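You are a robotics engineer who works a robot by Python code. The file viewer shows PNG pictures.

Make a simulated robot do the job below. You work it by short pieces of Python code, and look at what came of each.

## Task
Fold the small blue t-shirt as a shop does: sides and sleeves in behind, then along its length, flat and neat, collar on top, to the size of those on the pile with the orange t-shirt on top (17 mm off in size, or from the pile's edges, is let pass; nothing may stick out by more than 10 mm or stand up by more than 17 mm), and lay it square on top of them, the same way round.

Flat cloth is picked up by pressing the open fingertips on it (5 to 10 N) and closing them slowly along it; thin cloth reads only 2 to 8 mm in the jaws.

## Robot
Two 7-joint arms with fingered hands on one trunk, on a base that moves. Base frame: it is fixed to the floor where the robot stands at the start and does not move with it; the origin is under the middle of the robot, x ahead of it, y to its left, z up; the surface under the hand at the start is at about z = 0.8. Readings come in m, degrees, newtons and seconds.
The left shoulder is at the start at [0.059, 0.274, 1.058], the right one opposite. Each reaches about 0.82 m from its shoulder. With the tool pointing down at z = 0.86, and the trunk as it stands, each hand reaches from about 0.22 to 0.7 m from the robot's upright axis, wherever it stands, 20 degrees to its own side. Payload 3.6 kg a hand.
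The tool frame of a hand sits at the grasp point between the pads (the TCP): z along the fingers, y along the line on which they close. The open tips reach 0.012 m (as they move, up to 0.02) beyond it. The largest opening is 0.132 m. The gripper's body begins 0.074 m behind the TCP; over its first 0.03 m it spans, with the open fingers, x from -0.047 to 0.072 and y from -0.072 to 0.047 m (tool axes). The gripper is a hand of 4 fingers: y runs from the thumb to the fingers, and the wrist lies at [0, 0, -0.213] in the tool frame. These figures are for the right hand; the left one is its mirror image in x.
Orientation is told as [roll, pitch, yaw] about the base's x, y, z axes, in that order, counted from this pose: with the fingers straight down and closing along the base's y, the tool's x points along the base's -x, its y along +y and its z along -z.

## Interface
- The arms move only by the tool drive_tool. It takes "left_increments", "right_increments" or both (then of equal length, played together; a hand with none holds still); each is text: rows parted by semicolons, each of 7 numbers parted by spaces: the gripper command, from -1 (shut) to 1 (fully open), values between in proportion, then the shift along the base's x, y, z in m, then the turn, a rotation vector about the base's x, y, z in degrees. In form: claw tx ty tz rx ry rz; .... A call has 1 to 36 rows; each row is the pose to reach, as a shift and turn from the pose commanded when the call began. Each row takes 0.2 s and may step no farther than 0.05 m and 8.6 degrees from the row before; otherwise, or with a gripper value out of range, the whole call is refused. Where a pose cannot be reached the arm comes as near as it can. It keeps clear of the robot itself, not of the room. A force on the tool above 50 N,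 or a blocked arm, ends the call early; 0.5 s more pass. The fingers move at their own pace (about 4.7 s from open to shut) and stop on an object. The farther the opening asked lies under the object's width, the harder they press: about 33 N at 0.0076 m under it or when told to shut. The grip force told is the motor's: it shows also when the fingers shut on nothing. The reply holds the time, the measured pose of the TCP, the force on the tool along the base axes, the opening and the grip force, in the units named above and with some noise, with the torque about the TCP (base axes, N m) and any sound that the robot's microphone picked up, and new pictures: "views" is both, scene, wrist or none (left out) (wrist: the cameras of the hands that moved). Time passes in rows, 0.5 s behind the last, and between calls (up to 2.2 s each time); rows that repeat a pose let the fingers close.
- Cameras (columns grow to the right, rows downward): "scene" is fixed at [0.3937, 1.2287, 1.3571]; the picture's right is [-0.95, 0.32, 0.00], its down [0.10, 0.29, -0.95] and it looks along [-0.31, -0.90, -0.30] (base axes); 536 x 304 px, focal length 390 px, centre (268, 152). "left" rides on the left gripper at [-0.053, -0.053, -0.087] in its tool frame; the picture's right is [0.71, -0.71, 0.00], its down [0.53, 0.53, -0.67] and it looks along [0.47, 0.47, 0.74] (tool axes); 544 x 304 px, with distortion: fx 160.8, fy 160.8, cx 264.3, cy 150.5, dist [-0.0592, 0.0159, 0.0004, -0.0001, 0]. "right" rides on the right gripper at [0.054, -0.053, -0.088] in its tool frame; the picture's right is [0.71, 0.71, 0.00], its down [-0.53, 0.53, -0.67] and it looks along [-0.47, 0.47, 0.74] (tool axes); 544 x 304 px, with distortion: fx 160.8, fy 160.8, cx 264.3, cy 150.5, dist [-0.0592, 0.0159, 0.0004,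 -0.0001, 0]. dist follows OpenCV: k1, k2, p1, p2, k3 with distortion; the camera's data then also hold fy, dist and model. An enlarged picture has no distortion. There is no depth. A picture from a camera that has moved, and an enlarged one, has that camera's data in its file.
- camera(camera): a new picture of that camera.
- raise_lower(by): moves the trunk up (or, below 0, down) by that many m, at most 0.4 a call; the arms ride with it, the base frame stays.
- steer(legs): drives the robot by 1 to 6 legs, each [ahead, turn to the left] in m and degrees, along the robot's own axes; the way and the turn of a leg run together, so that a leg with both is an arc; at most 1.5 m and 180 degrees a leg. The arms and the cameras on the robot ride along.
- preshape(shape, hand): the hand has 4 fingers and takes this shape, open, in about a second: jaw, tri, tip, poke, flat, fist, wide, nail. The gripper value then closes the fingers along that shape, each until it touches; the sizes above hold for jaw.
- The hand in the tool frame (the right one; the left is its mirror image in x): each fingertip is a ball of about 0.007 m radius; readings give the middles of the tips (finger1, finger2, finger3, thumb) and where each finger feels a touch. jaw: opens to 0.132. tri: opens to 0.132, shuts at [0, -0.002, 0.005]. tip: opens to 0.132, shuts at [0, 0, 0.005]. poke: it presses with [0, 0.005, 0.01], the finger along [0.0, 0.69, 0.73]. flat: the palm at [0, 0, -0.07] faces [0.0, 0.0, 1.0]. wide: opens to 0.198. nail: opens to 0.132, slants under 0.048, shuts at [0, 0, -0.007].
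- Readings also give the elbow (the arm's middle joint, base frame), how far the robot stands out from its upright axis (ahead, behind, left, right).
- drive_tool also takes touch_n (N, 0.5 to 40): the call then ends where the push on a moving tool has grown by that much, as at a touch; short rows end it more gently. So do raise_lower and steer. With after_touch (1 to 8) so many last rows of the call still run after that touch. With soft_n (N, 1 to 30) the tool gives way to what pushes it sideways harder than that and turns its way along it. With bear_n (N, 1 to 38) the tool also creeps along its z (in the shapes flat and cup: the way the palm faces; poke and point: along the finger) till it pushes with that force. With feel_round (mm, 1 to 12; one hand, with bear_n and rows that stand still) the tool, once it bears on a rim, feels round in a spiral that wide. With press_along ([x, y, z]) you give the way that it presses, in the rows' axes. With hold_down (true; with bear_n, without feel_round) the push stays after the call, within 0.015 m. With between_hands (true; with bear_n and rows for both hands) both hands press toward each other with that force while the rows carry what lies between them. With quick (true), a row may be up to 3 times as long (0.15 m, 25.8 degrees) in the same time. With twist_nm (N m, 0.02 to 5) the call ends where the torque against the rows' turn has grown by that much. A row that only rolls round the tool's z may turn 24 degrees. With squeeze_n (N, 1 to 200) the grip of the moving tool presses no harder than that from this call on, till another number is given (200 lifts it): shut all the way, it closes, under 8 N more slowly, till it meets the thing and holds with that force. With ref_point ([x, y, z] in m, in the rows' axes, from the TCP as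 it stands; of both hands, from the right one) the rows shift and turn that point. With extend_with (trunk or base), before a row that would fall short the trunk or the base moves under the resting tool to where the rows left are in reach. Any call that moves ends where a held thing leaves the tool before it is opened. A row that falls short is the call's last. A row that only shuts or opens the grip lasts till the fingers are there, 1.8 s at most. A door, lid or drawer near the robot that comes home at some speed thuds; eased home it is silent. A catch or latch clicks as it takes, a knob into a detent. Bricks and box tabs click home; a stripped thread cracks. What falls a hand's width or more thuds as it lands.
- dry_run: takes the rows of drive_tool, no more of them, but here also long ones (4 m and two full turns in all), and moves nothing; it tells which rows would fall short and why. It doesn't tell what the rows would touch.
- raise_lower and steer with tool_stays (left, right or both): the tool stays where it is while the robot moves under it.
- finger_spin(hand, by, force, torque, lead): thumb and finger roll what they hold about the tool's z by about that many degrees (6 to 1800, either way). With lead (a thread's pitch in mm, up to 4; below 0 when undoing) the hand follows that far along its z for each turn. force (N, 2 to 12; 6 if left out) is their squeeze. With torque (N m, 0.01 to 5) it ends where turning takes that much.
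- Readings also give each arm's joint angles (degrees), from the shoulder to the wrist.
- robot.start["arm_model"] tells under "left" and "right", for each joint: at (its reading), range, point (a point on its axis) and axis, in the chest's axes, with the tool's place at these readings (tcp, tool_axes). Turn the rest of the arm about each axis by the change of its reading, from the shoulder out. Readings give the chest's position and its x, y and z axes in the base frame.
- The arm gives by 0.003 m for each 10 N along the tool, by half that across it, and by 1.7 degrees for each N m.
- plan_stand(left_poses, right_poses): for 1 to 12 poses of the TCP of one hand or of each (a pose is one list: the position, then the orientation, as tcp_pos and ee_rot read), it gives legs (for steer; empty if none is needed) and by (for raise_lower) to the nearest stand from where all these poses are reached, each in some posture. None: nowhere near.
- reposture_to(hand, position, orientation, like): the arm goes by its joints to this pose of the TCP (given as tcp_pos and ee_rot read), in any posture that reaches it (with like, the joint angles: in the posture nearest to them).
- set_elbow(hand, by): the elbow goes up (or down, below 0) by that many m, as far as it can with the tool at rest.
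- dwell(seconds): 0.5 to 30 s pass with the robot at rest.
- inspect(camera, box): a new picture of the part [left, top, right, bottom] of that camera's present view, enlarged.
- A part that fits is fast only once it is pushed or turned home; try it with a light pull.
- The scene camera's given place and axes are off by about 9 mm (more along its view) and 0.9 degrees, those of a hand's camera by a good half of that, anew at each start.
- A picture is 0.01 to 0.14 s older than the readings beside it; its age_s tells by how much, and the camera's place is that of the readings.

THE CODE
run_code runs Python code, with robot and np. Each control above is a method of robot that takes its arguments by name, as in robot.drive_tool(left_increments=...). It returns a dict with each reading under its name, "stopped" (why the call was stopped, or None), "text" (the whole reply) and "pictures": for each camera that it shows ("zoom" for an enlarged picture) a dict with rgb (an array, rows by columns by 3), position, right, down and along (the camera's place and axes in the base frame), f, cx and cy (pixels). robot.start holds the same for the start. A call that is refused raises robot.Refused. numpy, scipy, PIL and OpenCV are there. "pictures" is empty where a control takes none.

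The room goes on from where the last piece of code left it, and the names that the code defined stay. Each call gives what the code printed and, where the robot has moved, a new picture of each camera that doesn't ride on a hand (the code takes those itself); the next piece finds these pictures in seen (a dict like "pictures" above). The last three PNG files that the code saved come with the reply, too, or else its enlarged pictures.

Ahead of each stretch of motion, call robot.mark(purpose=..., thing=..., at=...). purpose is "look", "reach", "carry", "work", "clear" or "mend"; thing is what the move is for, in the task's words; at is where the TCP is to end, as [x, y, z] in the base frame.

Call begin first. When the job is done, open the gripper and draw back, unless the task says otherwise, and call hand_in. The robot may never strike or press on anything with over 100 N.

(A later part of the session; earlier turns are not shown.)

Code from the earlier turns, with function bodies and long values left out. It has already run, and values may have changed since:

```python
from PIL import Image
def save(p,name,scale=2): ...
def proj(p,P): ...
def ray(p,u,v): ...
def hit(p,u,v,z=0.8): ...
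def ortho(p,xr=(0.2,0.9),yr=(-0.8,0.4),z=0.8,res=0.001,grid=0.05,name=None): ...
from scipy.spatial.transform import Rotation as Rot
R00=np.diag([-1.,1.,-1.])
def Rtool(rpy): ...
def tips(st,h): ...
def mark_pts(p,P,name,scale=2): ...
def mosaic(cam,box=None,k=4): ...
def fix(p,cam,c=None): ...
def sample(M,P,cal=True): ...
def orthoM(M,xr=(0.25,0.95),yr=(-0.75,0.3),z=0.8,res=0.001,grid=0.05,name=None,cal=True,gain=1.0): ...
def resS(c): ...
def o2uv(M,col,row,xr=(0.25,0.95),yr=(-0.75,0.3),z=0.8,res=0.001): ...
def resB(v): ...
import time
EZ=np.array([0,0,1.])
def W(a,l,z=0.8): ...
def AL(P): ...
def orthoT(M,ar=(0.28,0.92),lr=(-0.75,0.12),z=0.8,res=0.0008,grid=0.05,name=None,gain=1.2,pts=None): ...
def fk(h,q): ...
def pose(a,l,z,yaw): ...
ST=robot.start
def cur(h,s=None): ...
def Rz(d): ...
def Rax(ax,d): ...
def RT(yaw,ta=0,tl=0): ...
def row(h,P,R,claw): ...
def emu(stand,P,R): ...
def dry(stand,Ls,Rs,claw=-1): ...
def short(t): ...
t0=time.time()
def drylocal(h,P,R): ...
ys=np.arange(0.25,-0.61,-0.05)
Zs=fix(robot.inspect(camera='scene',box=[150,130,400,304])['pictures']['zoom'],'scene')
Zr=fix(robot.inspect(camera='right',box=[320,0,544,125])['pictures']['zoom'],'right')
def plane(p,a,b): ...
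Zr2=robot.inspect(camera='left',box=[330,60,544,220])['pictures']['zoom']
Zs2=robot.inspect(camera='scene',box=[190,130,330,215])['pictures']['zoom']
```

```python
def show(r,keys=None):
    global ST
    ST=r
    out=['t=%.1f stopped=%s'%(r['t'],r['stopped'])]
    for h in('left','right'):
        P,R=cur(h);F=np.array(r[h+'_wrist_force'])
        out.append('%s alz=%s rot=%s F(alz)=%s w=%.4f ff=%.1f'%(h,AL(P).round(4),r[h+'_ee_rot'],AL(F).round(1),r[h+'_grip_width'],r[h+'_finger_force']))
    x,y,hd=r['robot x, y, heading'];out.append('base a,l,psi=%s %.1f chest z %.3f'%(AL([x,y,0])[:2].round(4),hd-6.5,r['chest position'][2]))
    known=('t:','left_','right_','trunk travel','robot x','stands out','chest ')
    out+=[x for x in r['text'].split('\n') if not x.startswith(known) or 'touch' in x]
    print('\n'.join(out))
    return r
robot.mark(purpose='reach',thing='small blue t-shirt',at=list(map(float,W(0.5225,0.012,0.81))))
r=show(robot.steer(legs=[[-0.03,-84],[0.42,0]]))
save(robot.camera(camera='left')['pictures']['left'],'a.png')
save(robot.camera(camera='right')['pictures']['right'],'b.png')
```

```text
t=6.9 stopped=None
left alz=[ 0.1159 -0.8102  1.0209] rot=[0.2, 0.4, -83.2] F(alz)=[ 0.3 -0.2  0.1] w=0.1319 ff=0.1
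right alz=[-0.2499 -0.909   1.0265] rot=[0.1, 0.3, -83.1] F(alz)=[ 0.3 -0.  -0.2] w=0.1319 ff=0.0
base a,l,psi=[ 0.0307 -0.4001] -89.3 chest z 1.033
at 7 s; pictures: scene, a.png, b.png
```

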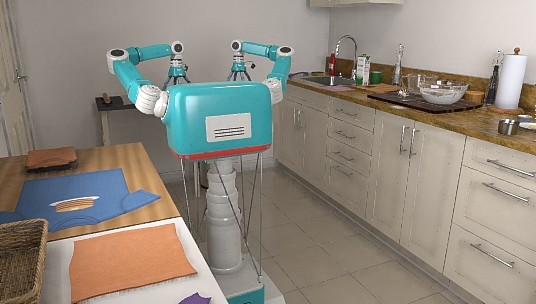

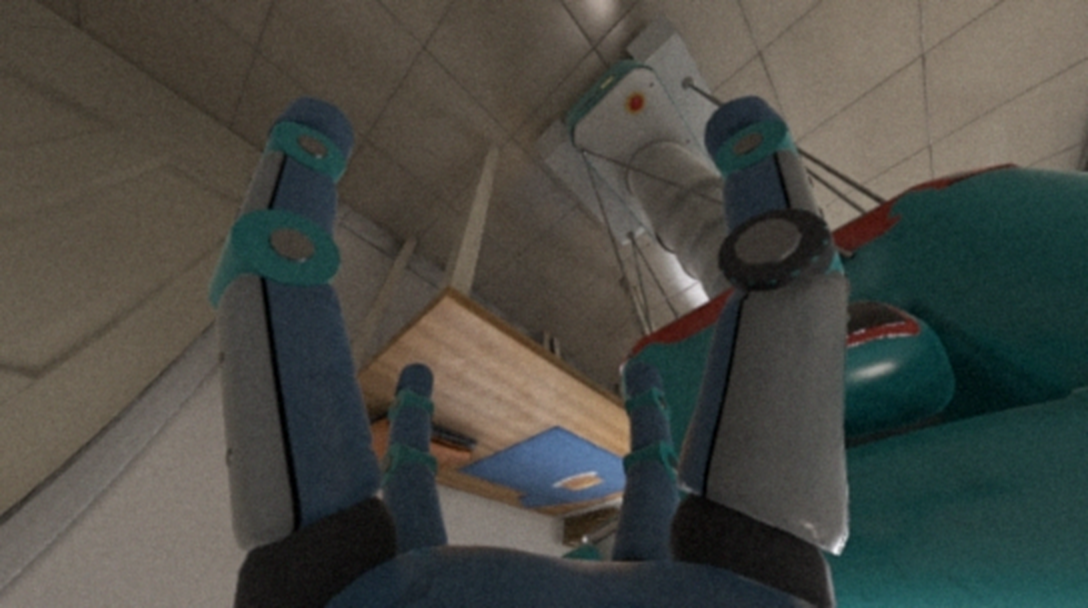

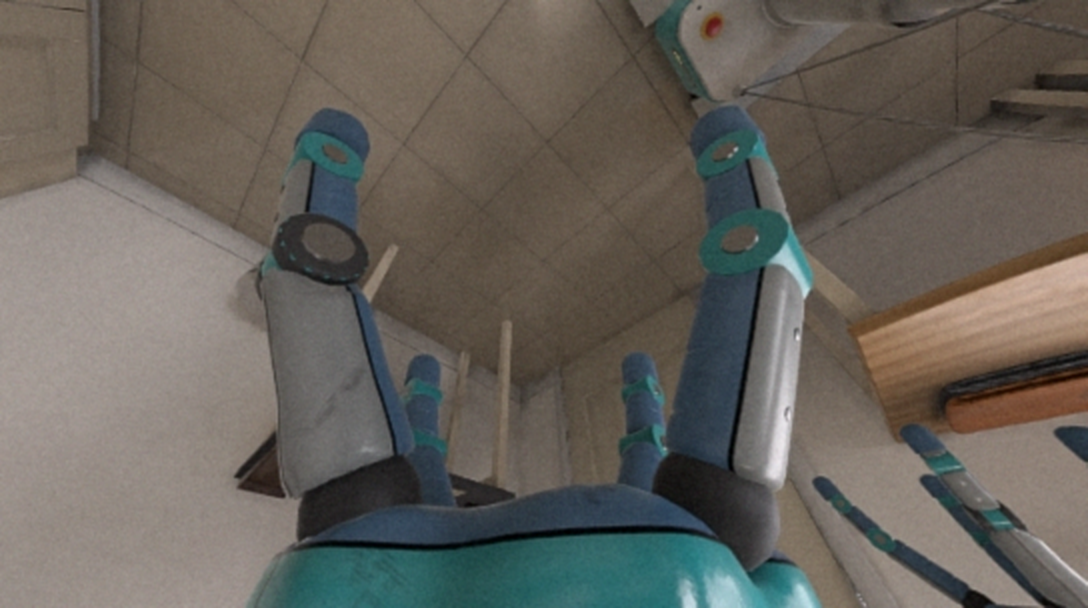

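```python
Zl=fix(robot.inspect(camera='left',box=[200,0,400,130])['pictures']['zoom'],'left')
im=Zl.copy();im['rgb']=(Zl['rgb']*1.6).clip(0,255);save(im,'a.png')
Ln=fix(robot.camera(camera='left')['pictures']['left'],'left')
print('leg foot',AL(hit(Ln,494/2,148/2,0)).round(3),'corner',AL(hit(Ln,449/2,288/2,0.793)).round(3))
x,y,hd=ST['robot x, y, heading']
def loc(P): return Rz(-hd)@(P-np.array([x,y,0]))
for nm,u,v,z in[('fr',664,18,0.1),('fr2',627,48,0.1),('fl',538,140,0.1),('fl2',565,118,0.1),('top fl',575,145,0.25),('top fr',640,62,0.25)]:
    print(nm,loc(hit(Ln,u/2,v/2,z)).round(3))
```

```text
leg foot [ 0.374 -0.709  0.   ] corner [ 0.319 -0.75   0.793]
fr [ 0.236 -0.207  0.1  ]
fr2 [ 0.249 -0.109  0.1  ]
fl [0.25  0.204 0.1  ]
fl2 [0.238 0.109 0.1  ]
top fl [0.207 0.12  0.25 ]
top fr [ 0.241 -0.094  0.25 ]
at 7 s; pictures: a.png
```

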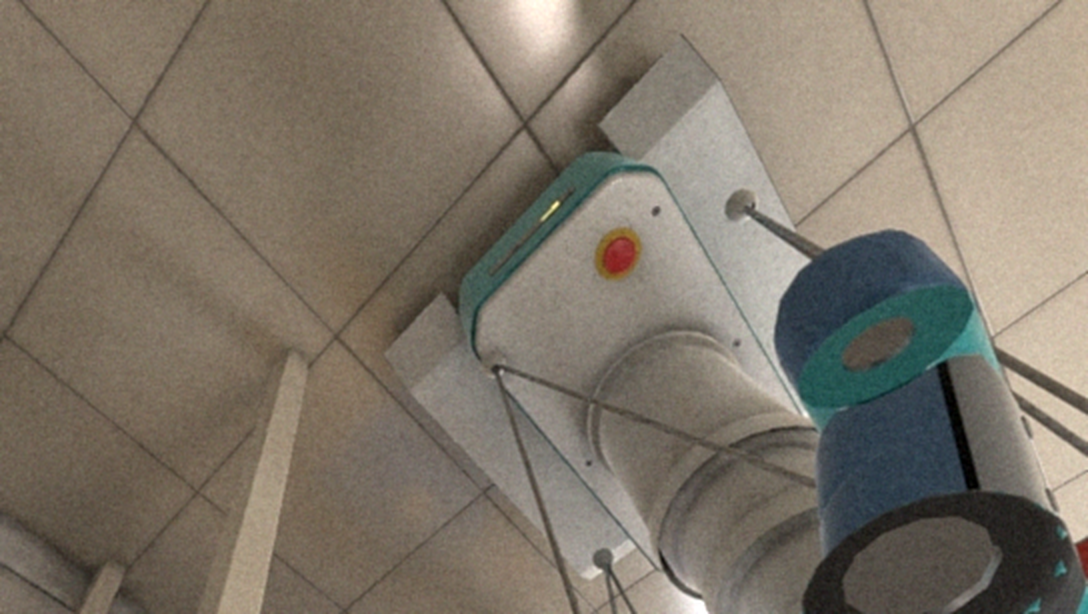

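```python
r=show(robot.steer(legs=[[0.015,101.3]]))
r=robot.preshape(shape='tip',hand='left');r=show(robot.preshape(shape='tip',hand='right'))
print(r['left_fingertips'],r['right_fingertips'],r['left_joint angles'],r['right_joint angles'])
save(robot.camera(camera='left')['pictures']['left'],'a.png')
save(robot.camera(camera='right')['pictures']['right'],'b.png')
```

```text
t=12.3 stopped=None
left alz=[ 0.4448 -0.3247  1.0203] rot=[0.1, 0.5, 17.0] F(alz)=[0.6 0.1 0.4] w=0.1319 ff=0.0
right alz=[ 0.6069 -0.6678  1.0258] rot=[-0.1, 0.4, 17.0] F(alz)=[ 0.2 -1.3  0. ] w=0.1319 ff=0.1
base a,l,psi=[ 0.0545 -0.4881] 10.7 chest z 1.033
t=14.1 stopped=None
left alz=[ 0.444  -0.327   1.0208] rot=[0.2, 0.5, 17.1] F(alz)=[-0.4  0.1 -0.1] w=0.1319 ff=0.0
right alz=[ 0.6054 -0.6696  1.026 ] rot=[-0.2, 0.5, 16.7] F(alz)=[0.  0.  0.2] w=0.1319 ff=0.0
base a,l,psi=[ 0.0522 -0.486 ] 10.8 chest z 1.033
[[-0.0951, 0.0003, -0.0081], [0.0007, 0.0728, 0.0052], [0.0956, -0.0001, -0.0091], [-0.0003, -0.0739, 0.0046]] [[0.0954, 0.0002, -0.009], [0.0, 0.0716, 0.005], [-0.0949, -0.0004, -0.0089], [0.0002, -0.0728, 0.0045]] [112.4, 44.9, -69.9, 97.5, -65.3, 98.3, -10.4] [112.2, 66.5, -84.2, 84.6, 113.5, -99.0, -47.0]
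at 14 s; pictures: scene, a.png, b.png
```

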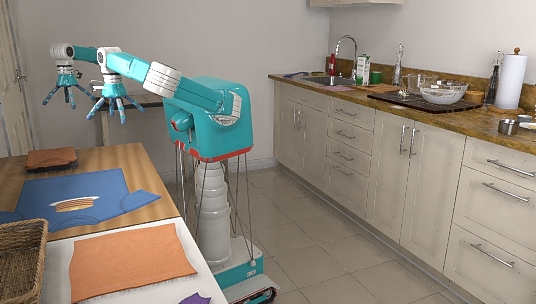

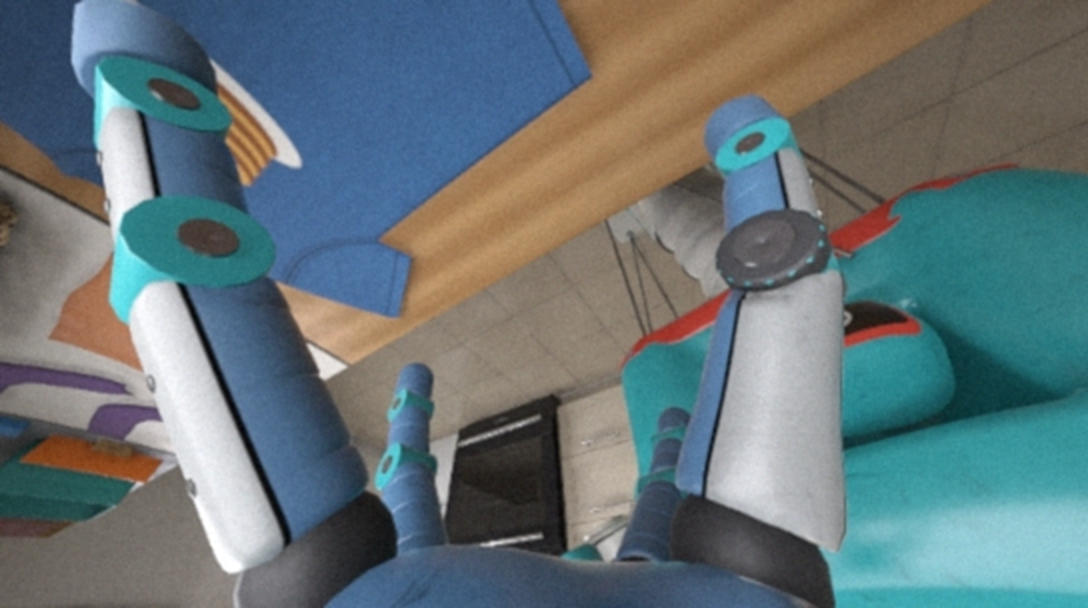

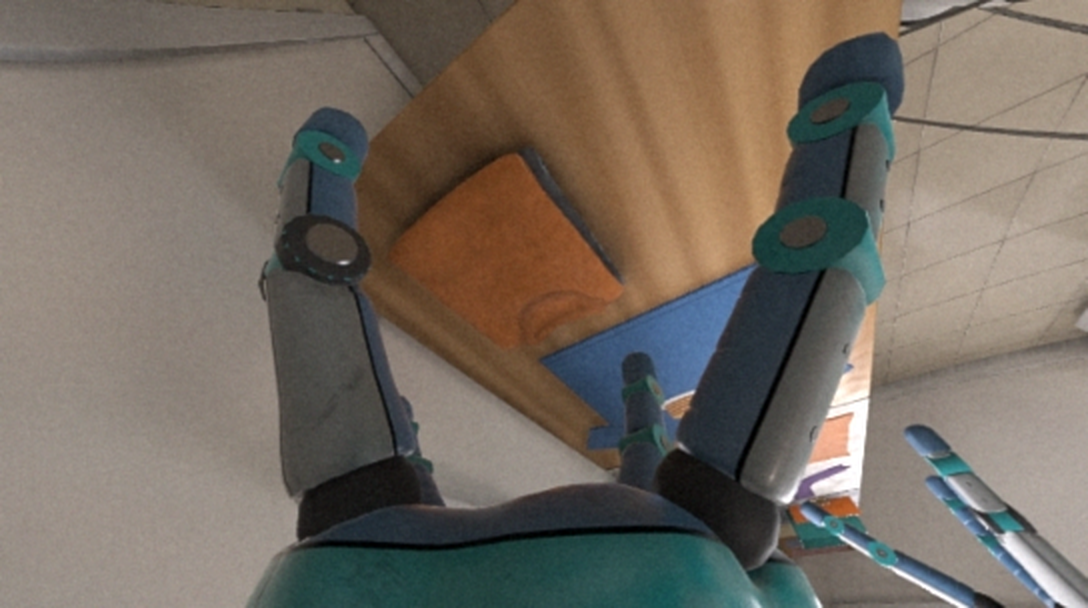

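```python
MR1=mosaic('right',[100,0,440,260],k=4);ML1=mosaic('left',[0,0,360,200],k=4);MS1=mosaic('scene',[0,130,180,240],k=6)
orthoT(ML1,name='a.png');orthoT(MR1,name='b.png')
im=[orthoT(M,ar=(0.56,0.84),lr=(-0.74,-0.42),z=0.835,res=0.0006,grid=0.02,gain=1.5) for M in(MR1,MS1)]
Image.fromarray(np.hstack(im)).save('c.png')
```

```text
at 14 s; pictures: a.png, b.png, c.png
```

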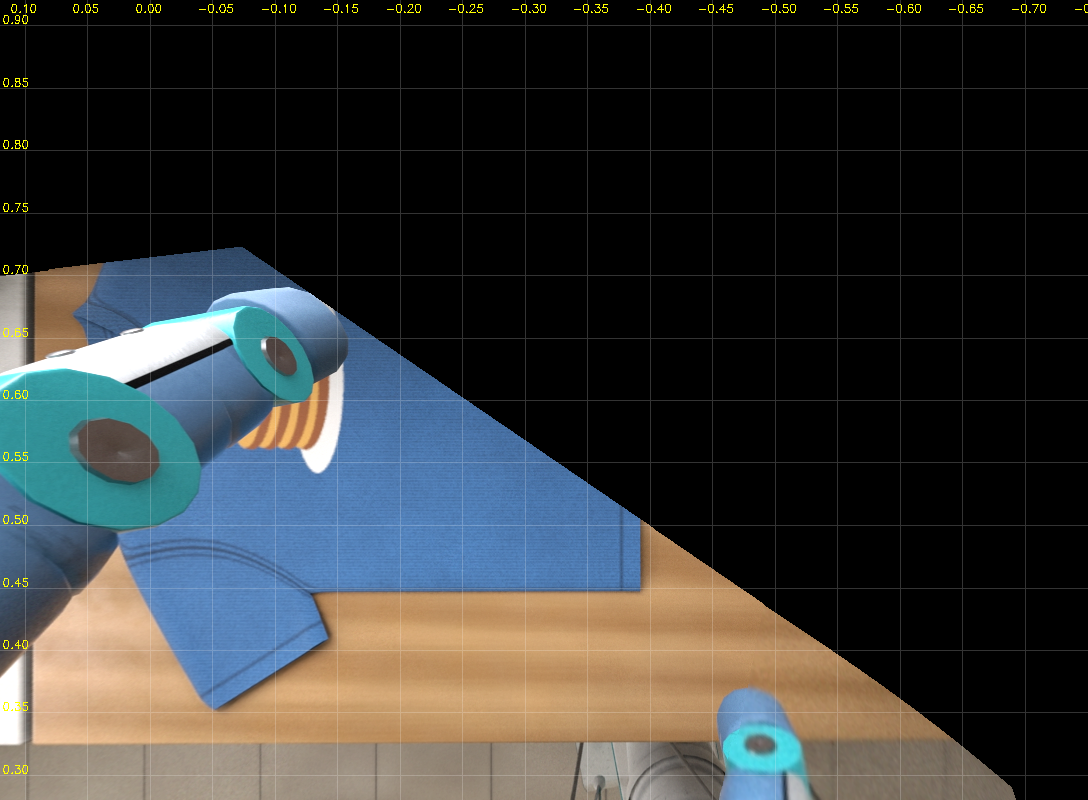

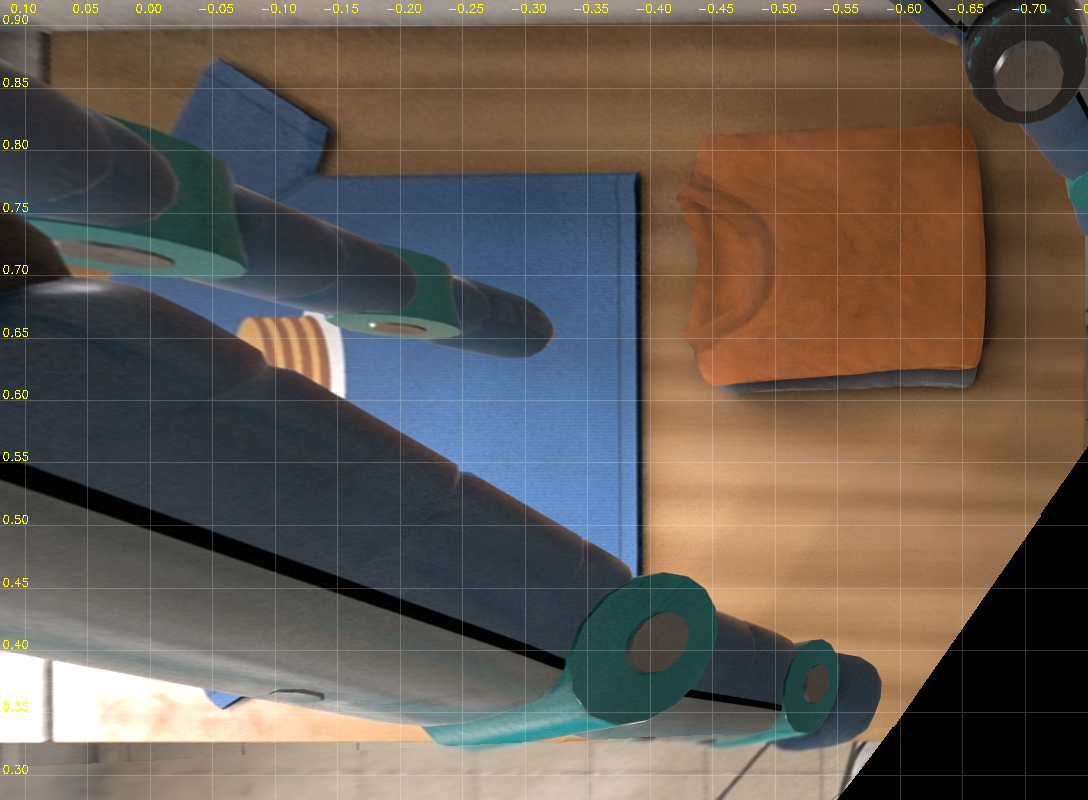

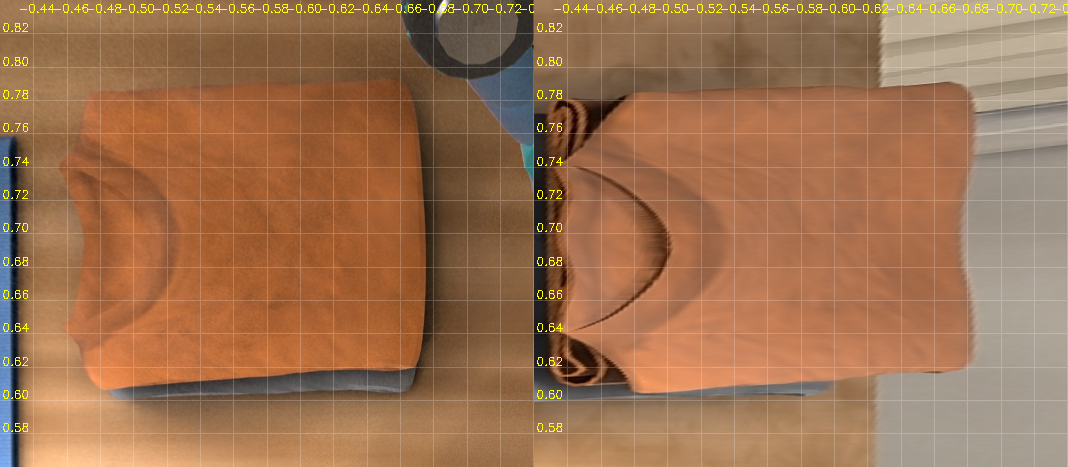

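```python
def claw(w): return float(np.clip(2*w/0.132-1,-1,1))
from scipy.spatial.transform import Slerp
def plan(paths,step=0.04,rstep=7.5,hold=0):
    """paths: {hand:[(P,R,claw),...]} same count; returns kwargs of rows (per-segment linear)"""
    n=len(next(iter(paths.values())));rows={h:[] for h in paths}
    prev={h:(*cur(h),paths[h][0][2]) for h in paths}
    for k in range(n):
        m=1
        for h in paths:
            P,R,c=paths[h][k][:3];p,r_,_=prev[h]
            m=max(m,int(np.ceil(np.linalg.norm(P-p)/step-1e-6)),int(np.ceil(np.degrees(Rot.from_matrix(R@r_.T).magnitude())/rstep-1e-6)))
            if len(paths[h][k])>3: m=max(m,paths[h][k][3])
        for h in paths:
            P,R,c=paths[h][k][:3];p,r_,c0=prev[h];rv=Rot.from_matrix(R@r_.T).as_rotvec()
            for i in range(1,m+1):
                f=i/m;rows[h].append(row(h,p+(P-p)*f,Rot.from_rotvec(rv*f).as_matrix()@r_,c0+(c-c0)*f))
            prev[h]=(P,R,c)
    return {h+'_increments':';'.join(rows[h]+[rows[h][-1]]*hold) for h in paths}
def nrows(kw): return len(next(iter(kw.values())).split(';'))
AG=0.5225;LS=0.012;LH=-0.376;LAY=-0.315
for yl,yr in[(90,90),(-90,90),(90,-90)]:
    Ls=[(W(AG,LS,0.9),RT(yl)),(W(AG,LS,0.805),RT(yl)),(W(0.39,LAY,1.17),RT(yl,5)),(W(0.57,LAY,0.98),RT(yl)),(W(0.39,LAY,0.815),RT(yl,20))]
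    d=LH-LS
    Rs=[(W(AG,LH,0.9),RT(yr)),(W(AG,LH,0.805),RT(yr)),(W(0.39,LAY+d,1.17),RT(yr,5)),(W(0.57,LAY+d,0.98),RT(yr)),(W(0.39,LAY+d,0.815),RT(yr,20))]
    print(yl,yr,short(dry(None,Ls,Rs)))
```

```text
90 90 right hand would fall short: row 5 (row 5: joint 4 at its end (1 is at the shoulder); short by 0.084 m and 7.0 degrees; the last pose is in reach with the trunk moved by 0.15 m; with extend_with the robot looks for a place from which the rows are in reach)
-90 90 right hand would fall short: row 5 (row 5: joint 4 at its end (1 is at the shoulder); short by 0.084 m and 7.0 degrees; the last pose is in reach with the trunk moved by 0.15 m; with extend_with the robot looks for a place from which the rows are in reach)
90 -90 right hand would fall short: row 5 (row 5: joint 4 at its end (1 is at the shoulder); short by 0.084 m and 8.0 degrees; the last pose is in reach with the trunk moved by 0.15 m; with extend_with the robot looks for a place from which the rows are in reach)
at 14 s; pictures: scene
```

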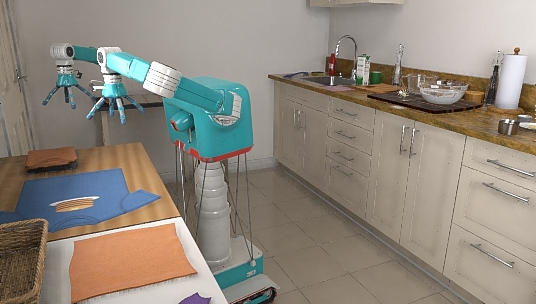

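```python
robot.mark(purpose='reach',thing='small blue t-shirt',at=list(map(float,W(AG,LS,0.81))))
c0=claw(0.048)
kw=plan({'left':[(W(AG,LS-0.03,0.90),RT(85),c0),(W(AG,LS,0.835),RT(90),c0)],'right':[(W(AG,LH-0.03,0.90),RT(85),c0),(W(AG,LH,0.835),RT(90),c0)]},step=0.03,hold=1)
print(nrows(kw),short(robot.dry_run(**kw)['text']))
r=show(robot.drive_tool(**kw))
print(r['left_fingertips'],r['right_fingertips'])
def views(l=True,rr=True,sbox=None,names=('a.png','b.png','c.png')):
    if l: save(robot.camera(camera='left')['pictures']['left'],names[0])
    if rr: save(robot.camera(camera='right')['pictures']['right'],names[1])
    if sbox: save(robot.inspect(camera='scene',box=sbox)['pictures']['zoom'],names[2])
views(sbox=[10,130,190,232])
```

```text
16 every row is in reach
t=18.4 stopped=None
left alz=[0.5209 0.0119 0.837 ] rot=[0.1, -0.2, 96.3] F(alz)=[0.  0.4 0. ] w=0.0465 ff=0.1
right alz=[ 0.5217 -0.3761  0.8376] rot=[0.1, 0.1, 96.8] F(alz)=[0.1 0.2 0. ] w=0.0476 ff=0.0
base a,l,psi=[ 0.0522 -0.486 ] 10.8 chest z 1.035
left joints allow a turn about the tool's z of: [180.0, -160.0]
right joints allow a turn about the tool's z of: [280.0, -70.0]
[[-0.095, -0.0003, -0.0081], [-0.0002, 0.0314, 0.0063], [0.0951, -0.0004, -0.0096], [-0.0005, -0.0309, 0.0051]] [[0.0954, -0.0005, -0.0082], [-0.0006, 0.0298, 0.0051], [-0.0948, 0.0006, -0.0076], [-0.0001, -0.031, 0.0051]]
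at 18 s; pictures: scene, a.png, b.png, c.png
```

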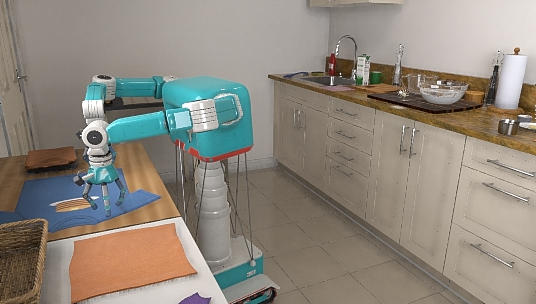

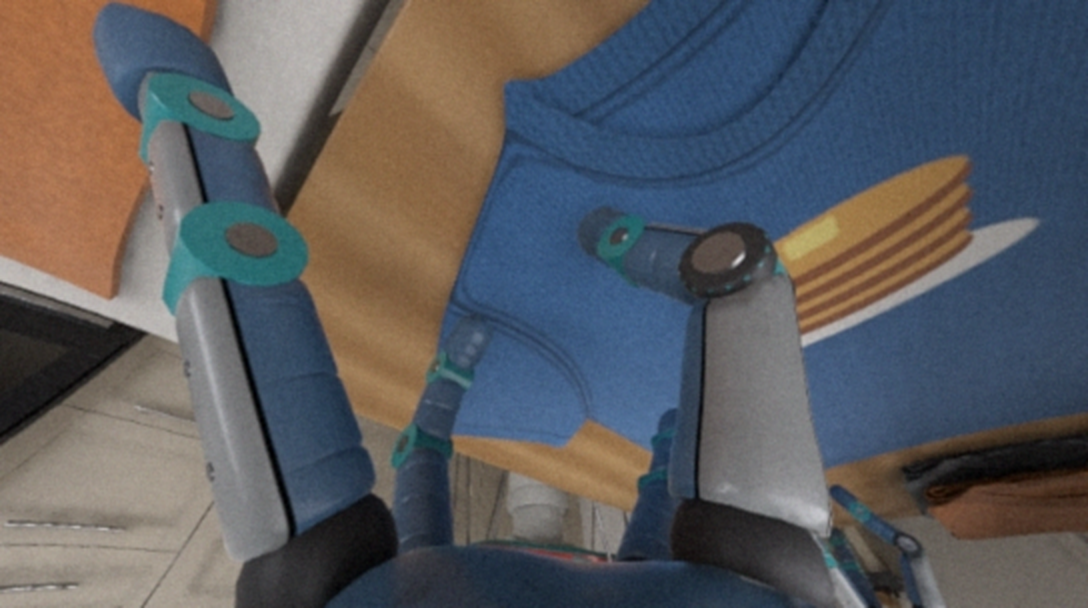

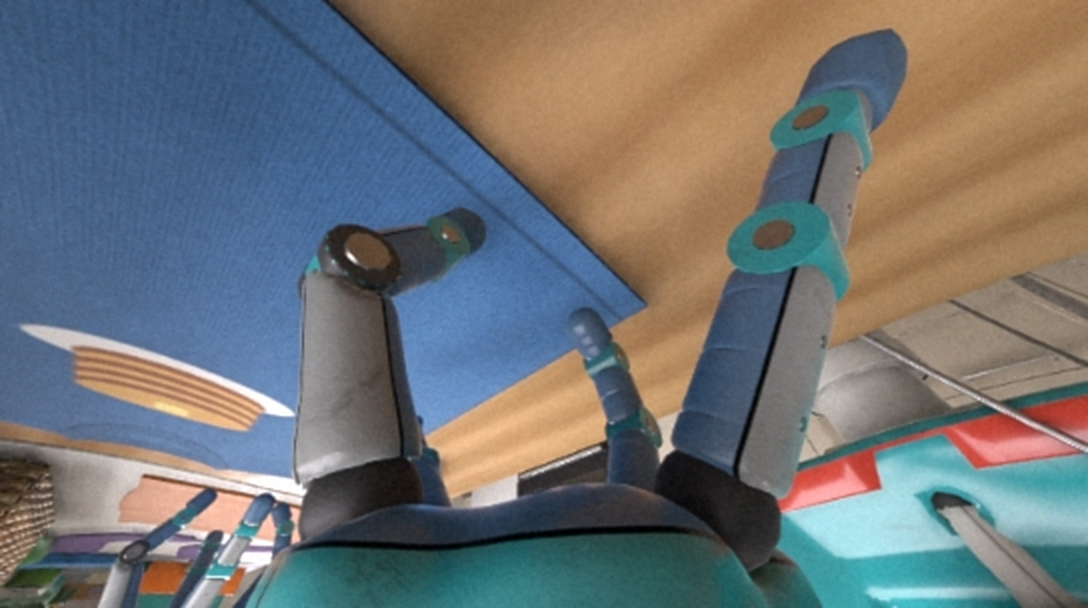

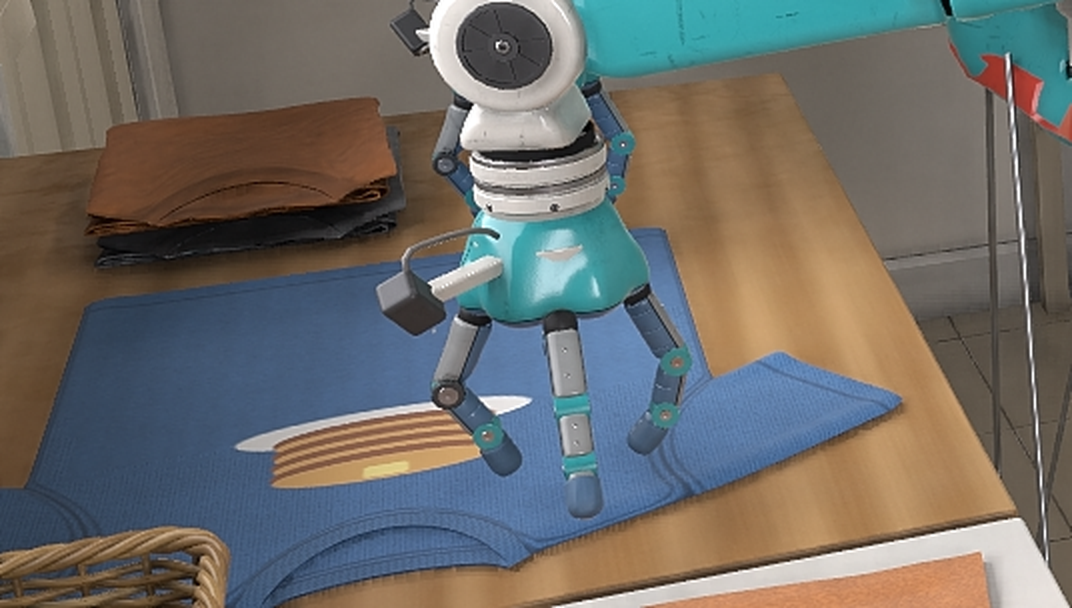

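```python
ML2=mosaic('left',[130,0,420,240],k=3);MR2=mosaic('right',[130,0,420,240],k=3)
def tipsAL(h): return [AL(p)[:2] for p in tips(ST,h)[[1,3]]]
im=[orthoT(ML2,ar=(0.42,0.64),lr=(-0.14,0.08),z=0.798,res=0.0004,grid=0.02,pts=tipsAL('left')),
    orthoT(MR2,ar=(0.42,0.64),lr=(-0.46,-0.24),z=0.798,res=0.0004,grid=0.02,pts=tipsAL('right'))]
Image.fromarray(np.hstack(im)).save('c.png')
```

```text
at 18 s; pictures: c.png
```

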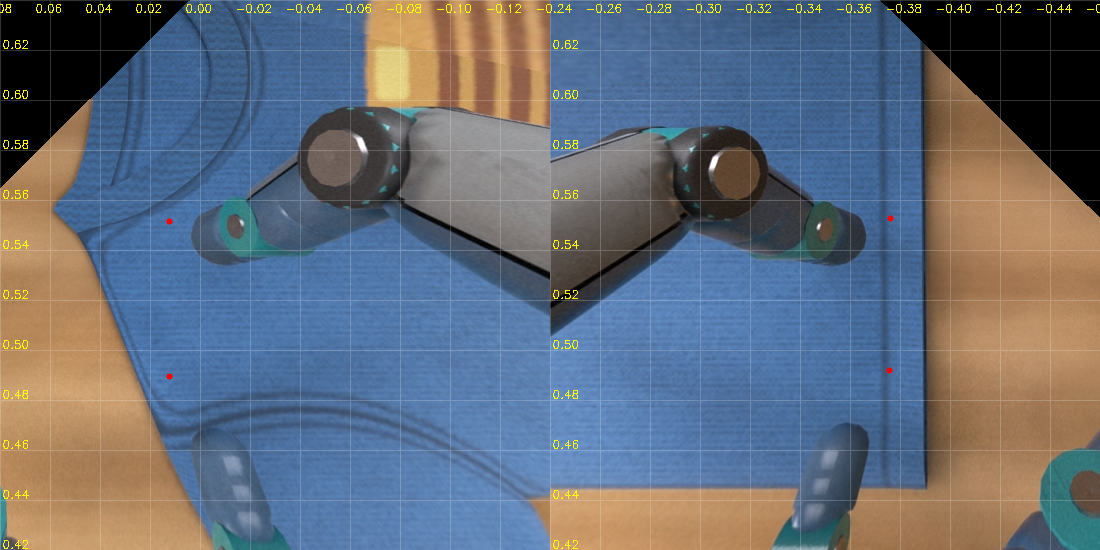

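```python
LH=-0.373
kw=plan({'left':[(W(0.521,LS,0.816),RT(90),c0)],'right':[(W(AG,LH,0.816),RT(90),c0)]},step=0.008)
r=show(robot.drive_tool(**kw,touch_n=3))
def still(hs,claws): return {h+'_increments':';'.join('%.4f 0 0 0 0 0 0'%c for c in claws) for h in hs}
r=show(robot.drive_tool(**still(['left','right'],[c0]*8),bear_n=7))
```

```text
t=19.7 stopped=None
left alz=[0.5212 0.012  0.8157] rot=[0.1, -0.1, 96.3] F(alz)=[0.  0.4 0. ] w=0.0465 ff=0.1
right alz=[ 0.5227 -0.3729  0.816 ] rot=[0.0, -0.3, 96.3] F(alz)=[0.  0.1 0.4] w=0.0476 ff=0.0
base a,l,psi=[ 0.0523 -0.486 ] 10.8 chest z 1.035
left joints allow a turn about the tool's z of: [180.0, -160.0]
right joints allow a turn about the tool's z of: [280.0, -70.0]
t=21.8 stopped=None
left alz=[0.5207 0.0119 0.8086] rot=[0.2, -0.1, 96.3] F(alz)=[-0.9  0.1  6.9] w=0.0486 ff=0.0
right alz=[ 0.5225 -0.3731  0.8145] rot=[-0.2, -0.4, 96.2] F(alz)=[1.1 0.5 7.2] w=0.0476 ff=0.0
base a,l,psi=[ 0.0523 -0.486 ] 10.8 chest z 1.035
left joints allow a turn about the tool's z of: [180.0, -160.0]
right joints allow a turn about the tool's z of: [270.0, -70.0]
at 22 s; pictures: scene
```

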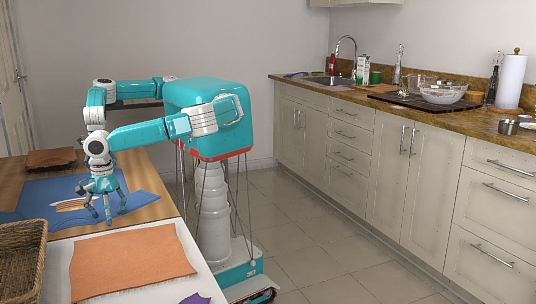

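```python
robot.mark(purpose='work',thing='small blue t-shirt',at=list(map(float,cur('left')[0])))
cl=list(np.linspace(c0,-1,13)[1:])+[-1,-1]
r=show(robot.drive_tool(**still(['left','right'],cl),bear_n=7))
print(r['left_fingertips'],r['right_fingertips'])
save(robot.inspect(camera='left',box=[160,70,380,194])['pictures']['zoom'],'a.png')
save(robot.inspect(camera='right',box=[160,70,380,194])['pictures']['zoom'],'b.png')
save(robot.inspect(camera='scene',box=[50,170,160,232])['pictures']['zoom'],'c.png')
```

```text
t=29.1 stopped=None
left alz=[0.5223 0.0118 0.8049] rot=[-0.3, 0.2, 96.3] F(alz)=[-0.6  0.1  6.2] w=0.0140 ff=33.2
right alz=[ 0.5223 -0.3728  0.811 ] rot=[-0.1, -0.5, 96.3] F(alz)=[1.6 0.4 6.1] w=0.0129 ff=33.2
base a,l,psi=[ 0.0523 -0.486 ] 10.8 chest z 1.035
left joints allow a turn about the tool's z of: [180.0, -160.0]
right joints allow a turn about the tool's z of: [270.0, -70.0]
[[-0.0801, -0.0004, 0.0013], [-0.0003, 0.0084, 0.0024], [0.0779, 0.0004, 0.0017], [-0.0005, -0.005, 0.0015]] [[0.0811, 0.0003, 0.002], [0.0002, 0.0058, 0.0018], [-0.0786, -0.0003, 0.0031], [0.0, -0.0057, 0.0012]]
at 29 s; pictures: scene, a.png, b.png, c.png
```

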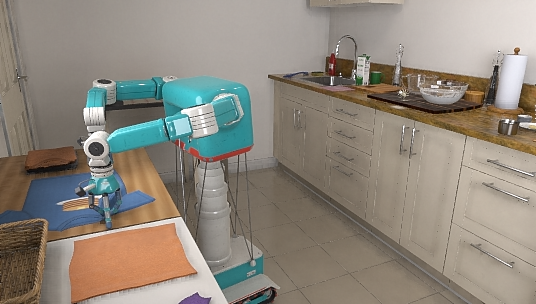

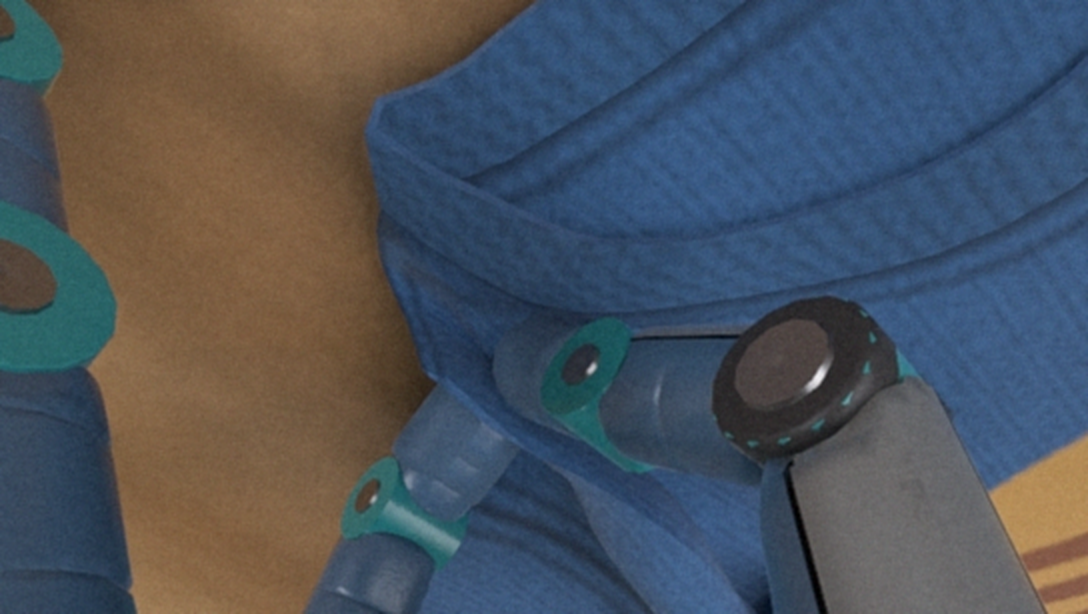

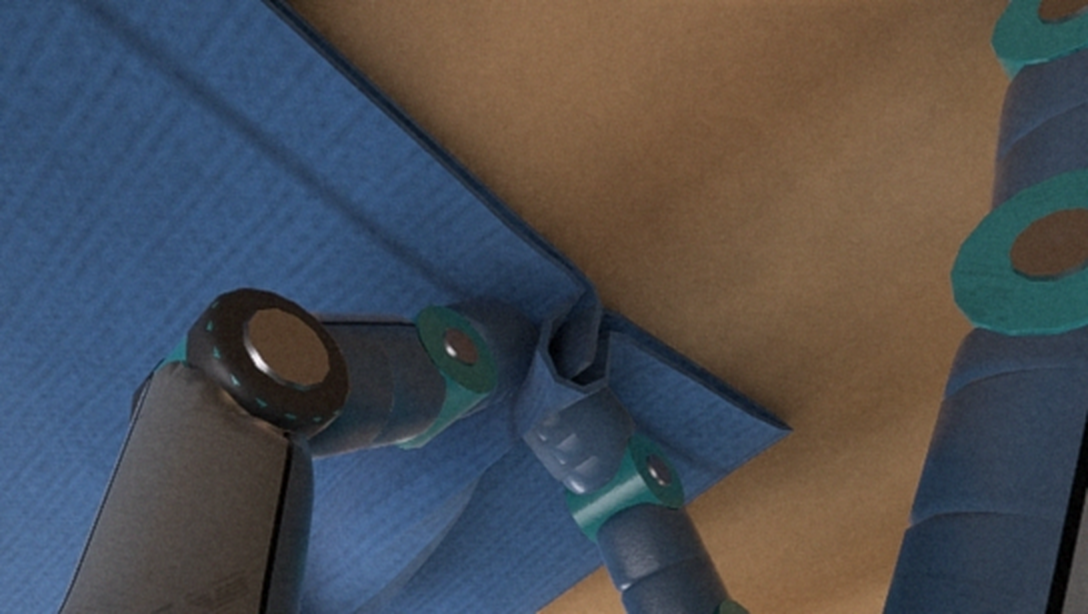

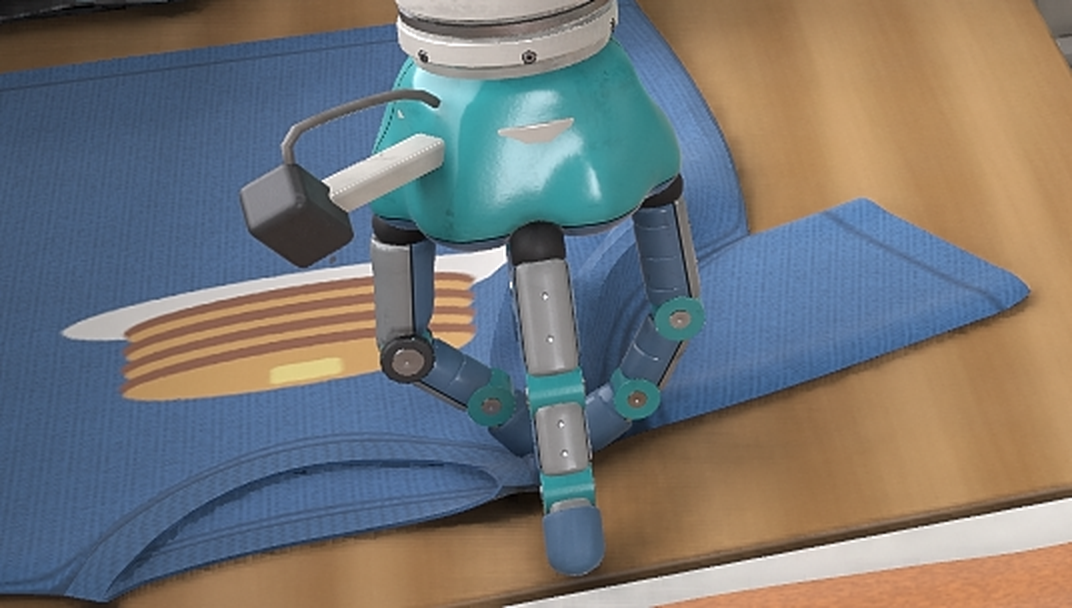

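```python
print(ST['t'])
DZ={'left':0.0,'right':0.006}
robot.mark(purpose='work',thing='small blue t-shirt',at=list(map(float,W(0.40,LAY,1.17))))
kw=plan({'left':[(W(0.5225,LS,0.83),RT(90),-1,3),(W(0.5225,LS,0.90),RT(90),-1)],'right':[(W(AG,LH,0.83+0.006),RT(90),-1,3),(W(AG,LH,0.906),RT(90),-1)]},step=0.02,hold=2)
r=show(robot.drive_tool(**kw))
print(r['left_fingertips'],r['right_fingertips'])
views(sbox=[10,130,190,232])
```

```text
29.1
t=31.2 stopped=None
left alz=[0.5214 0.0126 0.8962] rot=[0.3, -0.1, 96.8] F(alz)=[ 0.2  0.3 -0.5] w=0.0140 ff=33.2
right alz=[ 0.5225 -0.373   0.9019] rot=[0.4, 0.0, 96.8] F(alz)=[-0.3  0.2 -0.2] w=0.0129 ff=33.1
base a,l,psi=[ 0.0523 -0.486 ] 10.8 chest z 1.035
left joints allow a turn about the tool's z of: [180.0, -160.0]
right joints allow a turn about the tool's z of: [290.0, -70.0]
[[-0.0801, -0.0004, 0.0013], [-0.0003, 0.0084, 0.0024], [0.0765, 0.0003, 0.0044], [-0.0005, -0.005, 0.0015]] [[0.0756, 0.0005, 0.0039], [0.0002, 0.0058, 0.0018], [-0.0751, 0.0004, 0.0041], [0.0, -0.0057, 0.0012]]
at 31 s; pictures: scene, a.png, b.png, c.png
```

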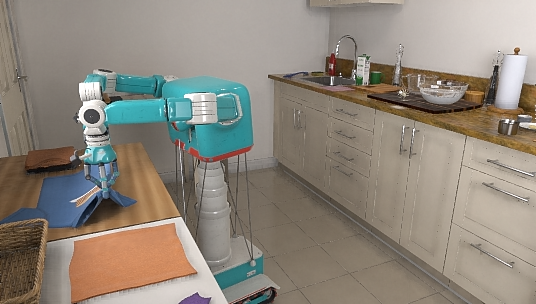

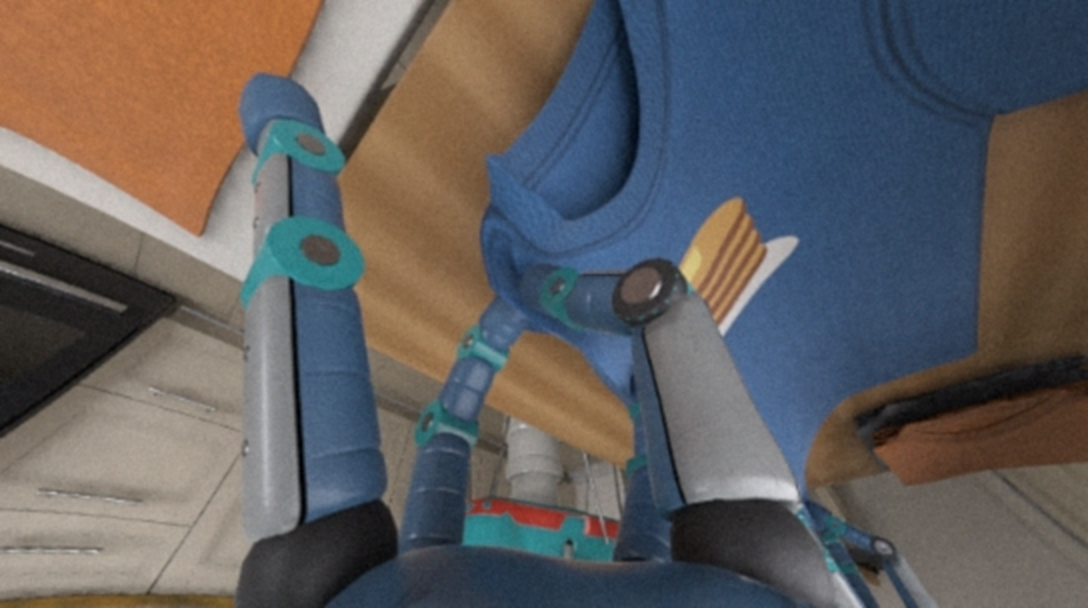

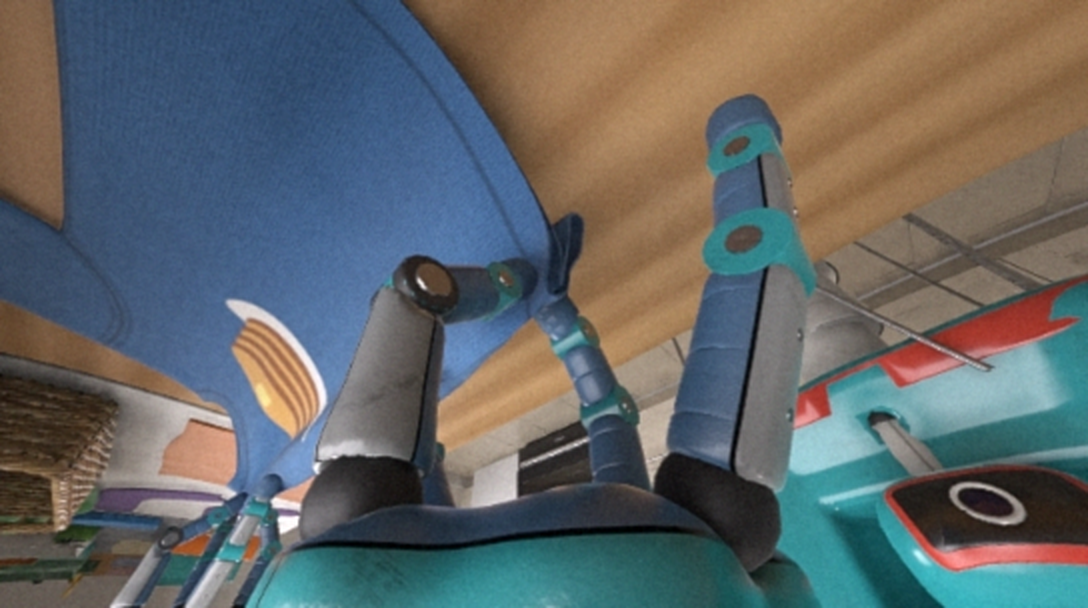

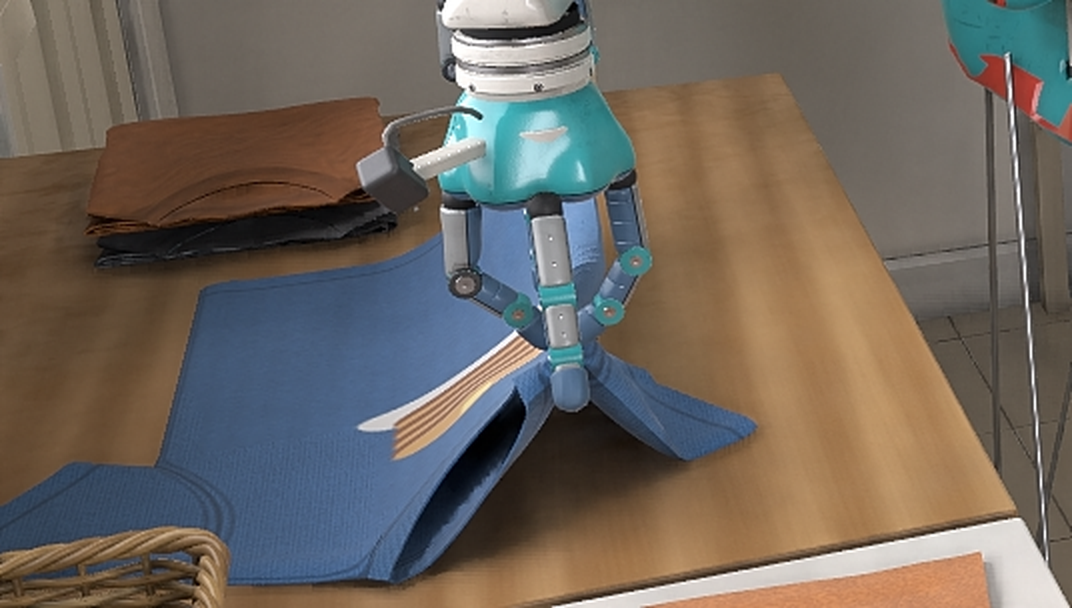

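```python
r=show(robot.raise_lower(by=0.15))
SEP=LS-LH+0.002
def both(a,l,z,ta=0,n=1,c=-1,sep=None,da=0):
    sep=sep or SEP
    return (W(a,l,z),RT(90,ta),c,n),(W(a+da,l-sep,z+0.005),RT(90,ta),c,n)
def plan2(wps,**k): return plan({'left':[w[0] for w in wps],'right':[w[1] for w in wps]},**k)
kw=plan2([both(0.50,LS-0.01,1.12),both(0.47,LS-0.04,1.175),both(0.44,LS-0.12,1.19),both(0.405,LAY+0.04,1.19),both(0.40,LAY+0.01,1.19,n=2),both(0.398,LAY,1.19,n=2)],step=0.022,hold=3)
print(nrows(kw),short(robot.dry_run(**kw)['text']))
```

```text
t=33.5 stopped=None
left alz=[0.5222 0.0129 1.0446] rot=[0.3, 0.0, 96.8] F(alz)=[ 0.2 -0.1 -0.1] w=0.0140 ff=32.6
right alz=[ 0.5229 -0.3729  1.0507] rot=[0.1, 0.4, 96.9] F(alz)=[ 0.2  0.3 -0.6] w=0.0129 ff=33.0
base a,l,psi=[ 0.0523 -0.486 ] 10.8 chest z 1.182
27 every row is in reach
at 34 s; pictures: scene
```

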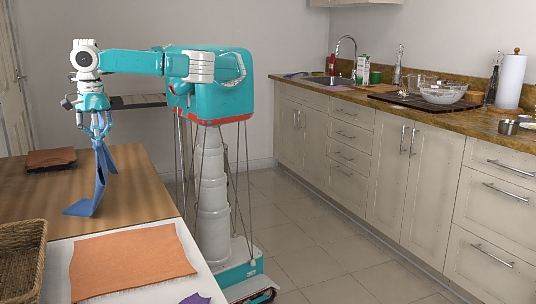

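```python
r=show(robot.drive_tool(**kw))
views(sbox=[30,70,230,200])
```

```text
t=40.0 stopped=None
left alz=[ 0.3974 -0.3157  1.1915] rot=[0.0, -0.2, 96.3] F(alz)=[-0.5  0.3 -0.8] w=0.0140 ff=33.2
right alz=[ 0.3979 -0.7021  1.1959] rot=[0.1, -0.2, 96.4] F(alz)=[-0.2  0.4  0. ] w=0.0129 ff=33.7
base a,l,psi=[ 0.0523 -0.486 ] 10.8 chest z 1.183
left joints allow a turn about the tool's z of: [250.0, -150.0]
right joints allow a turn about the tool's z of: [280.0, -80.0]
at 40 s; pictures: scene, a.png, b.png, c.png
```

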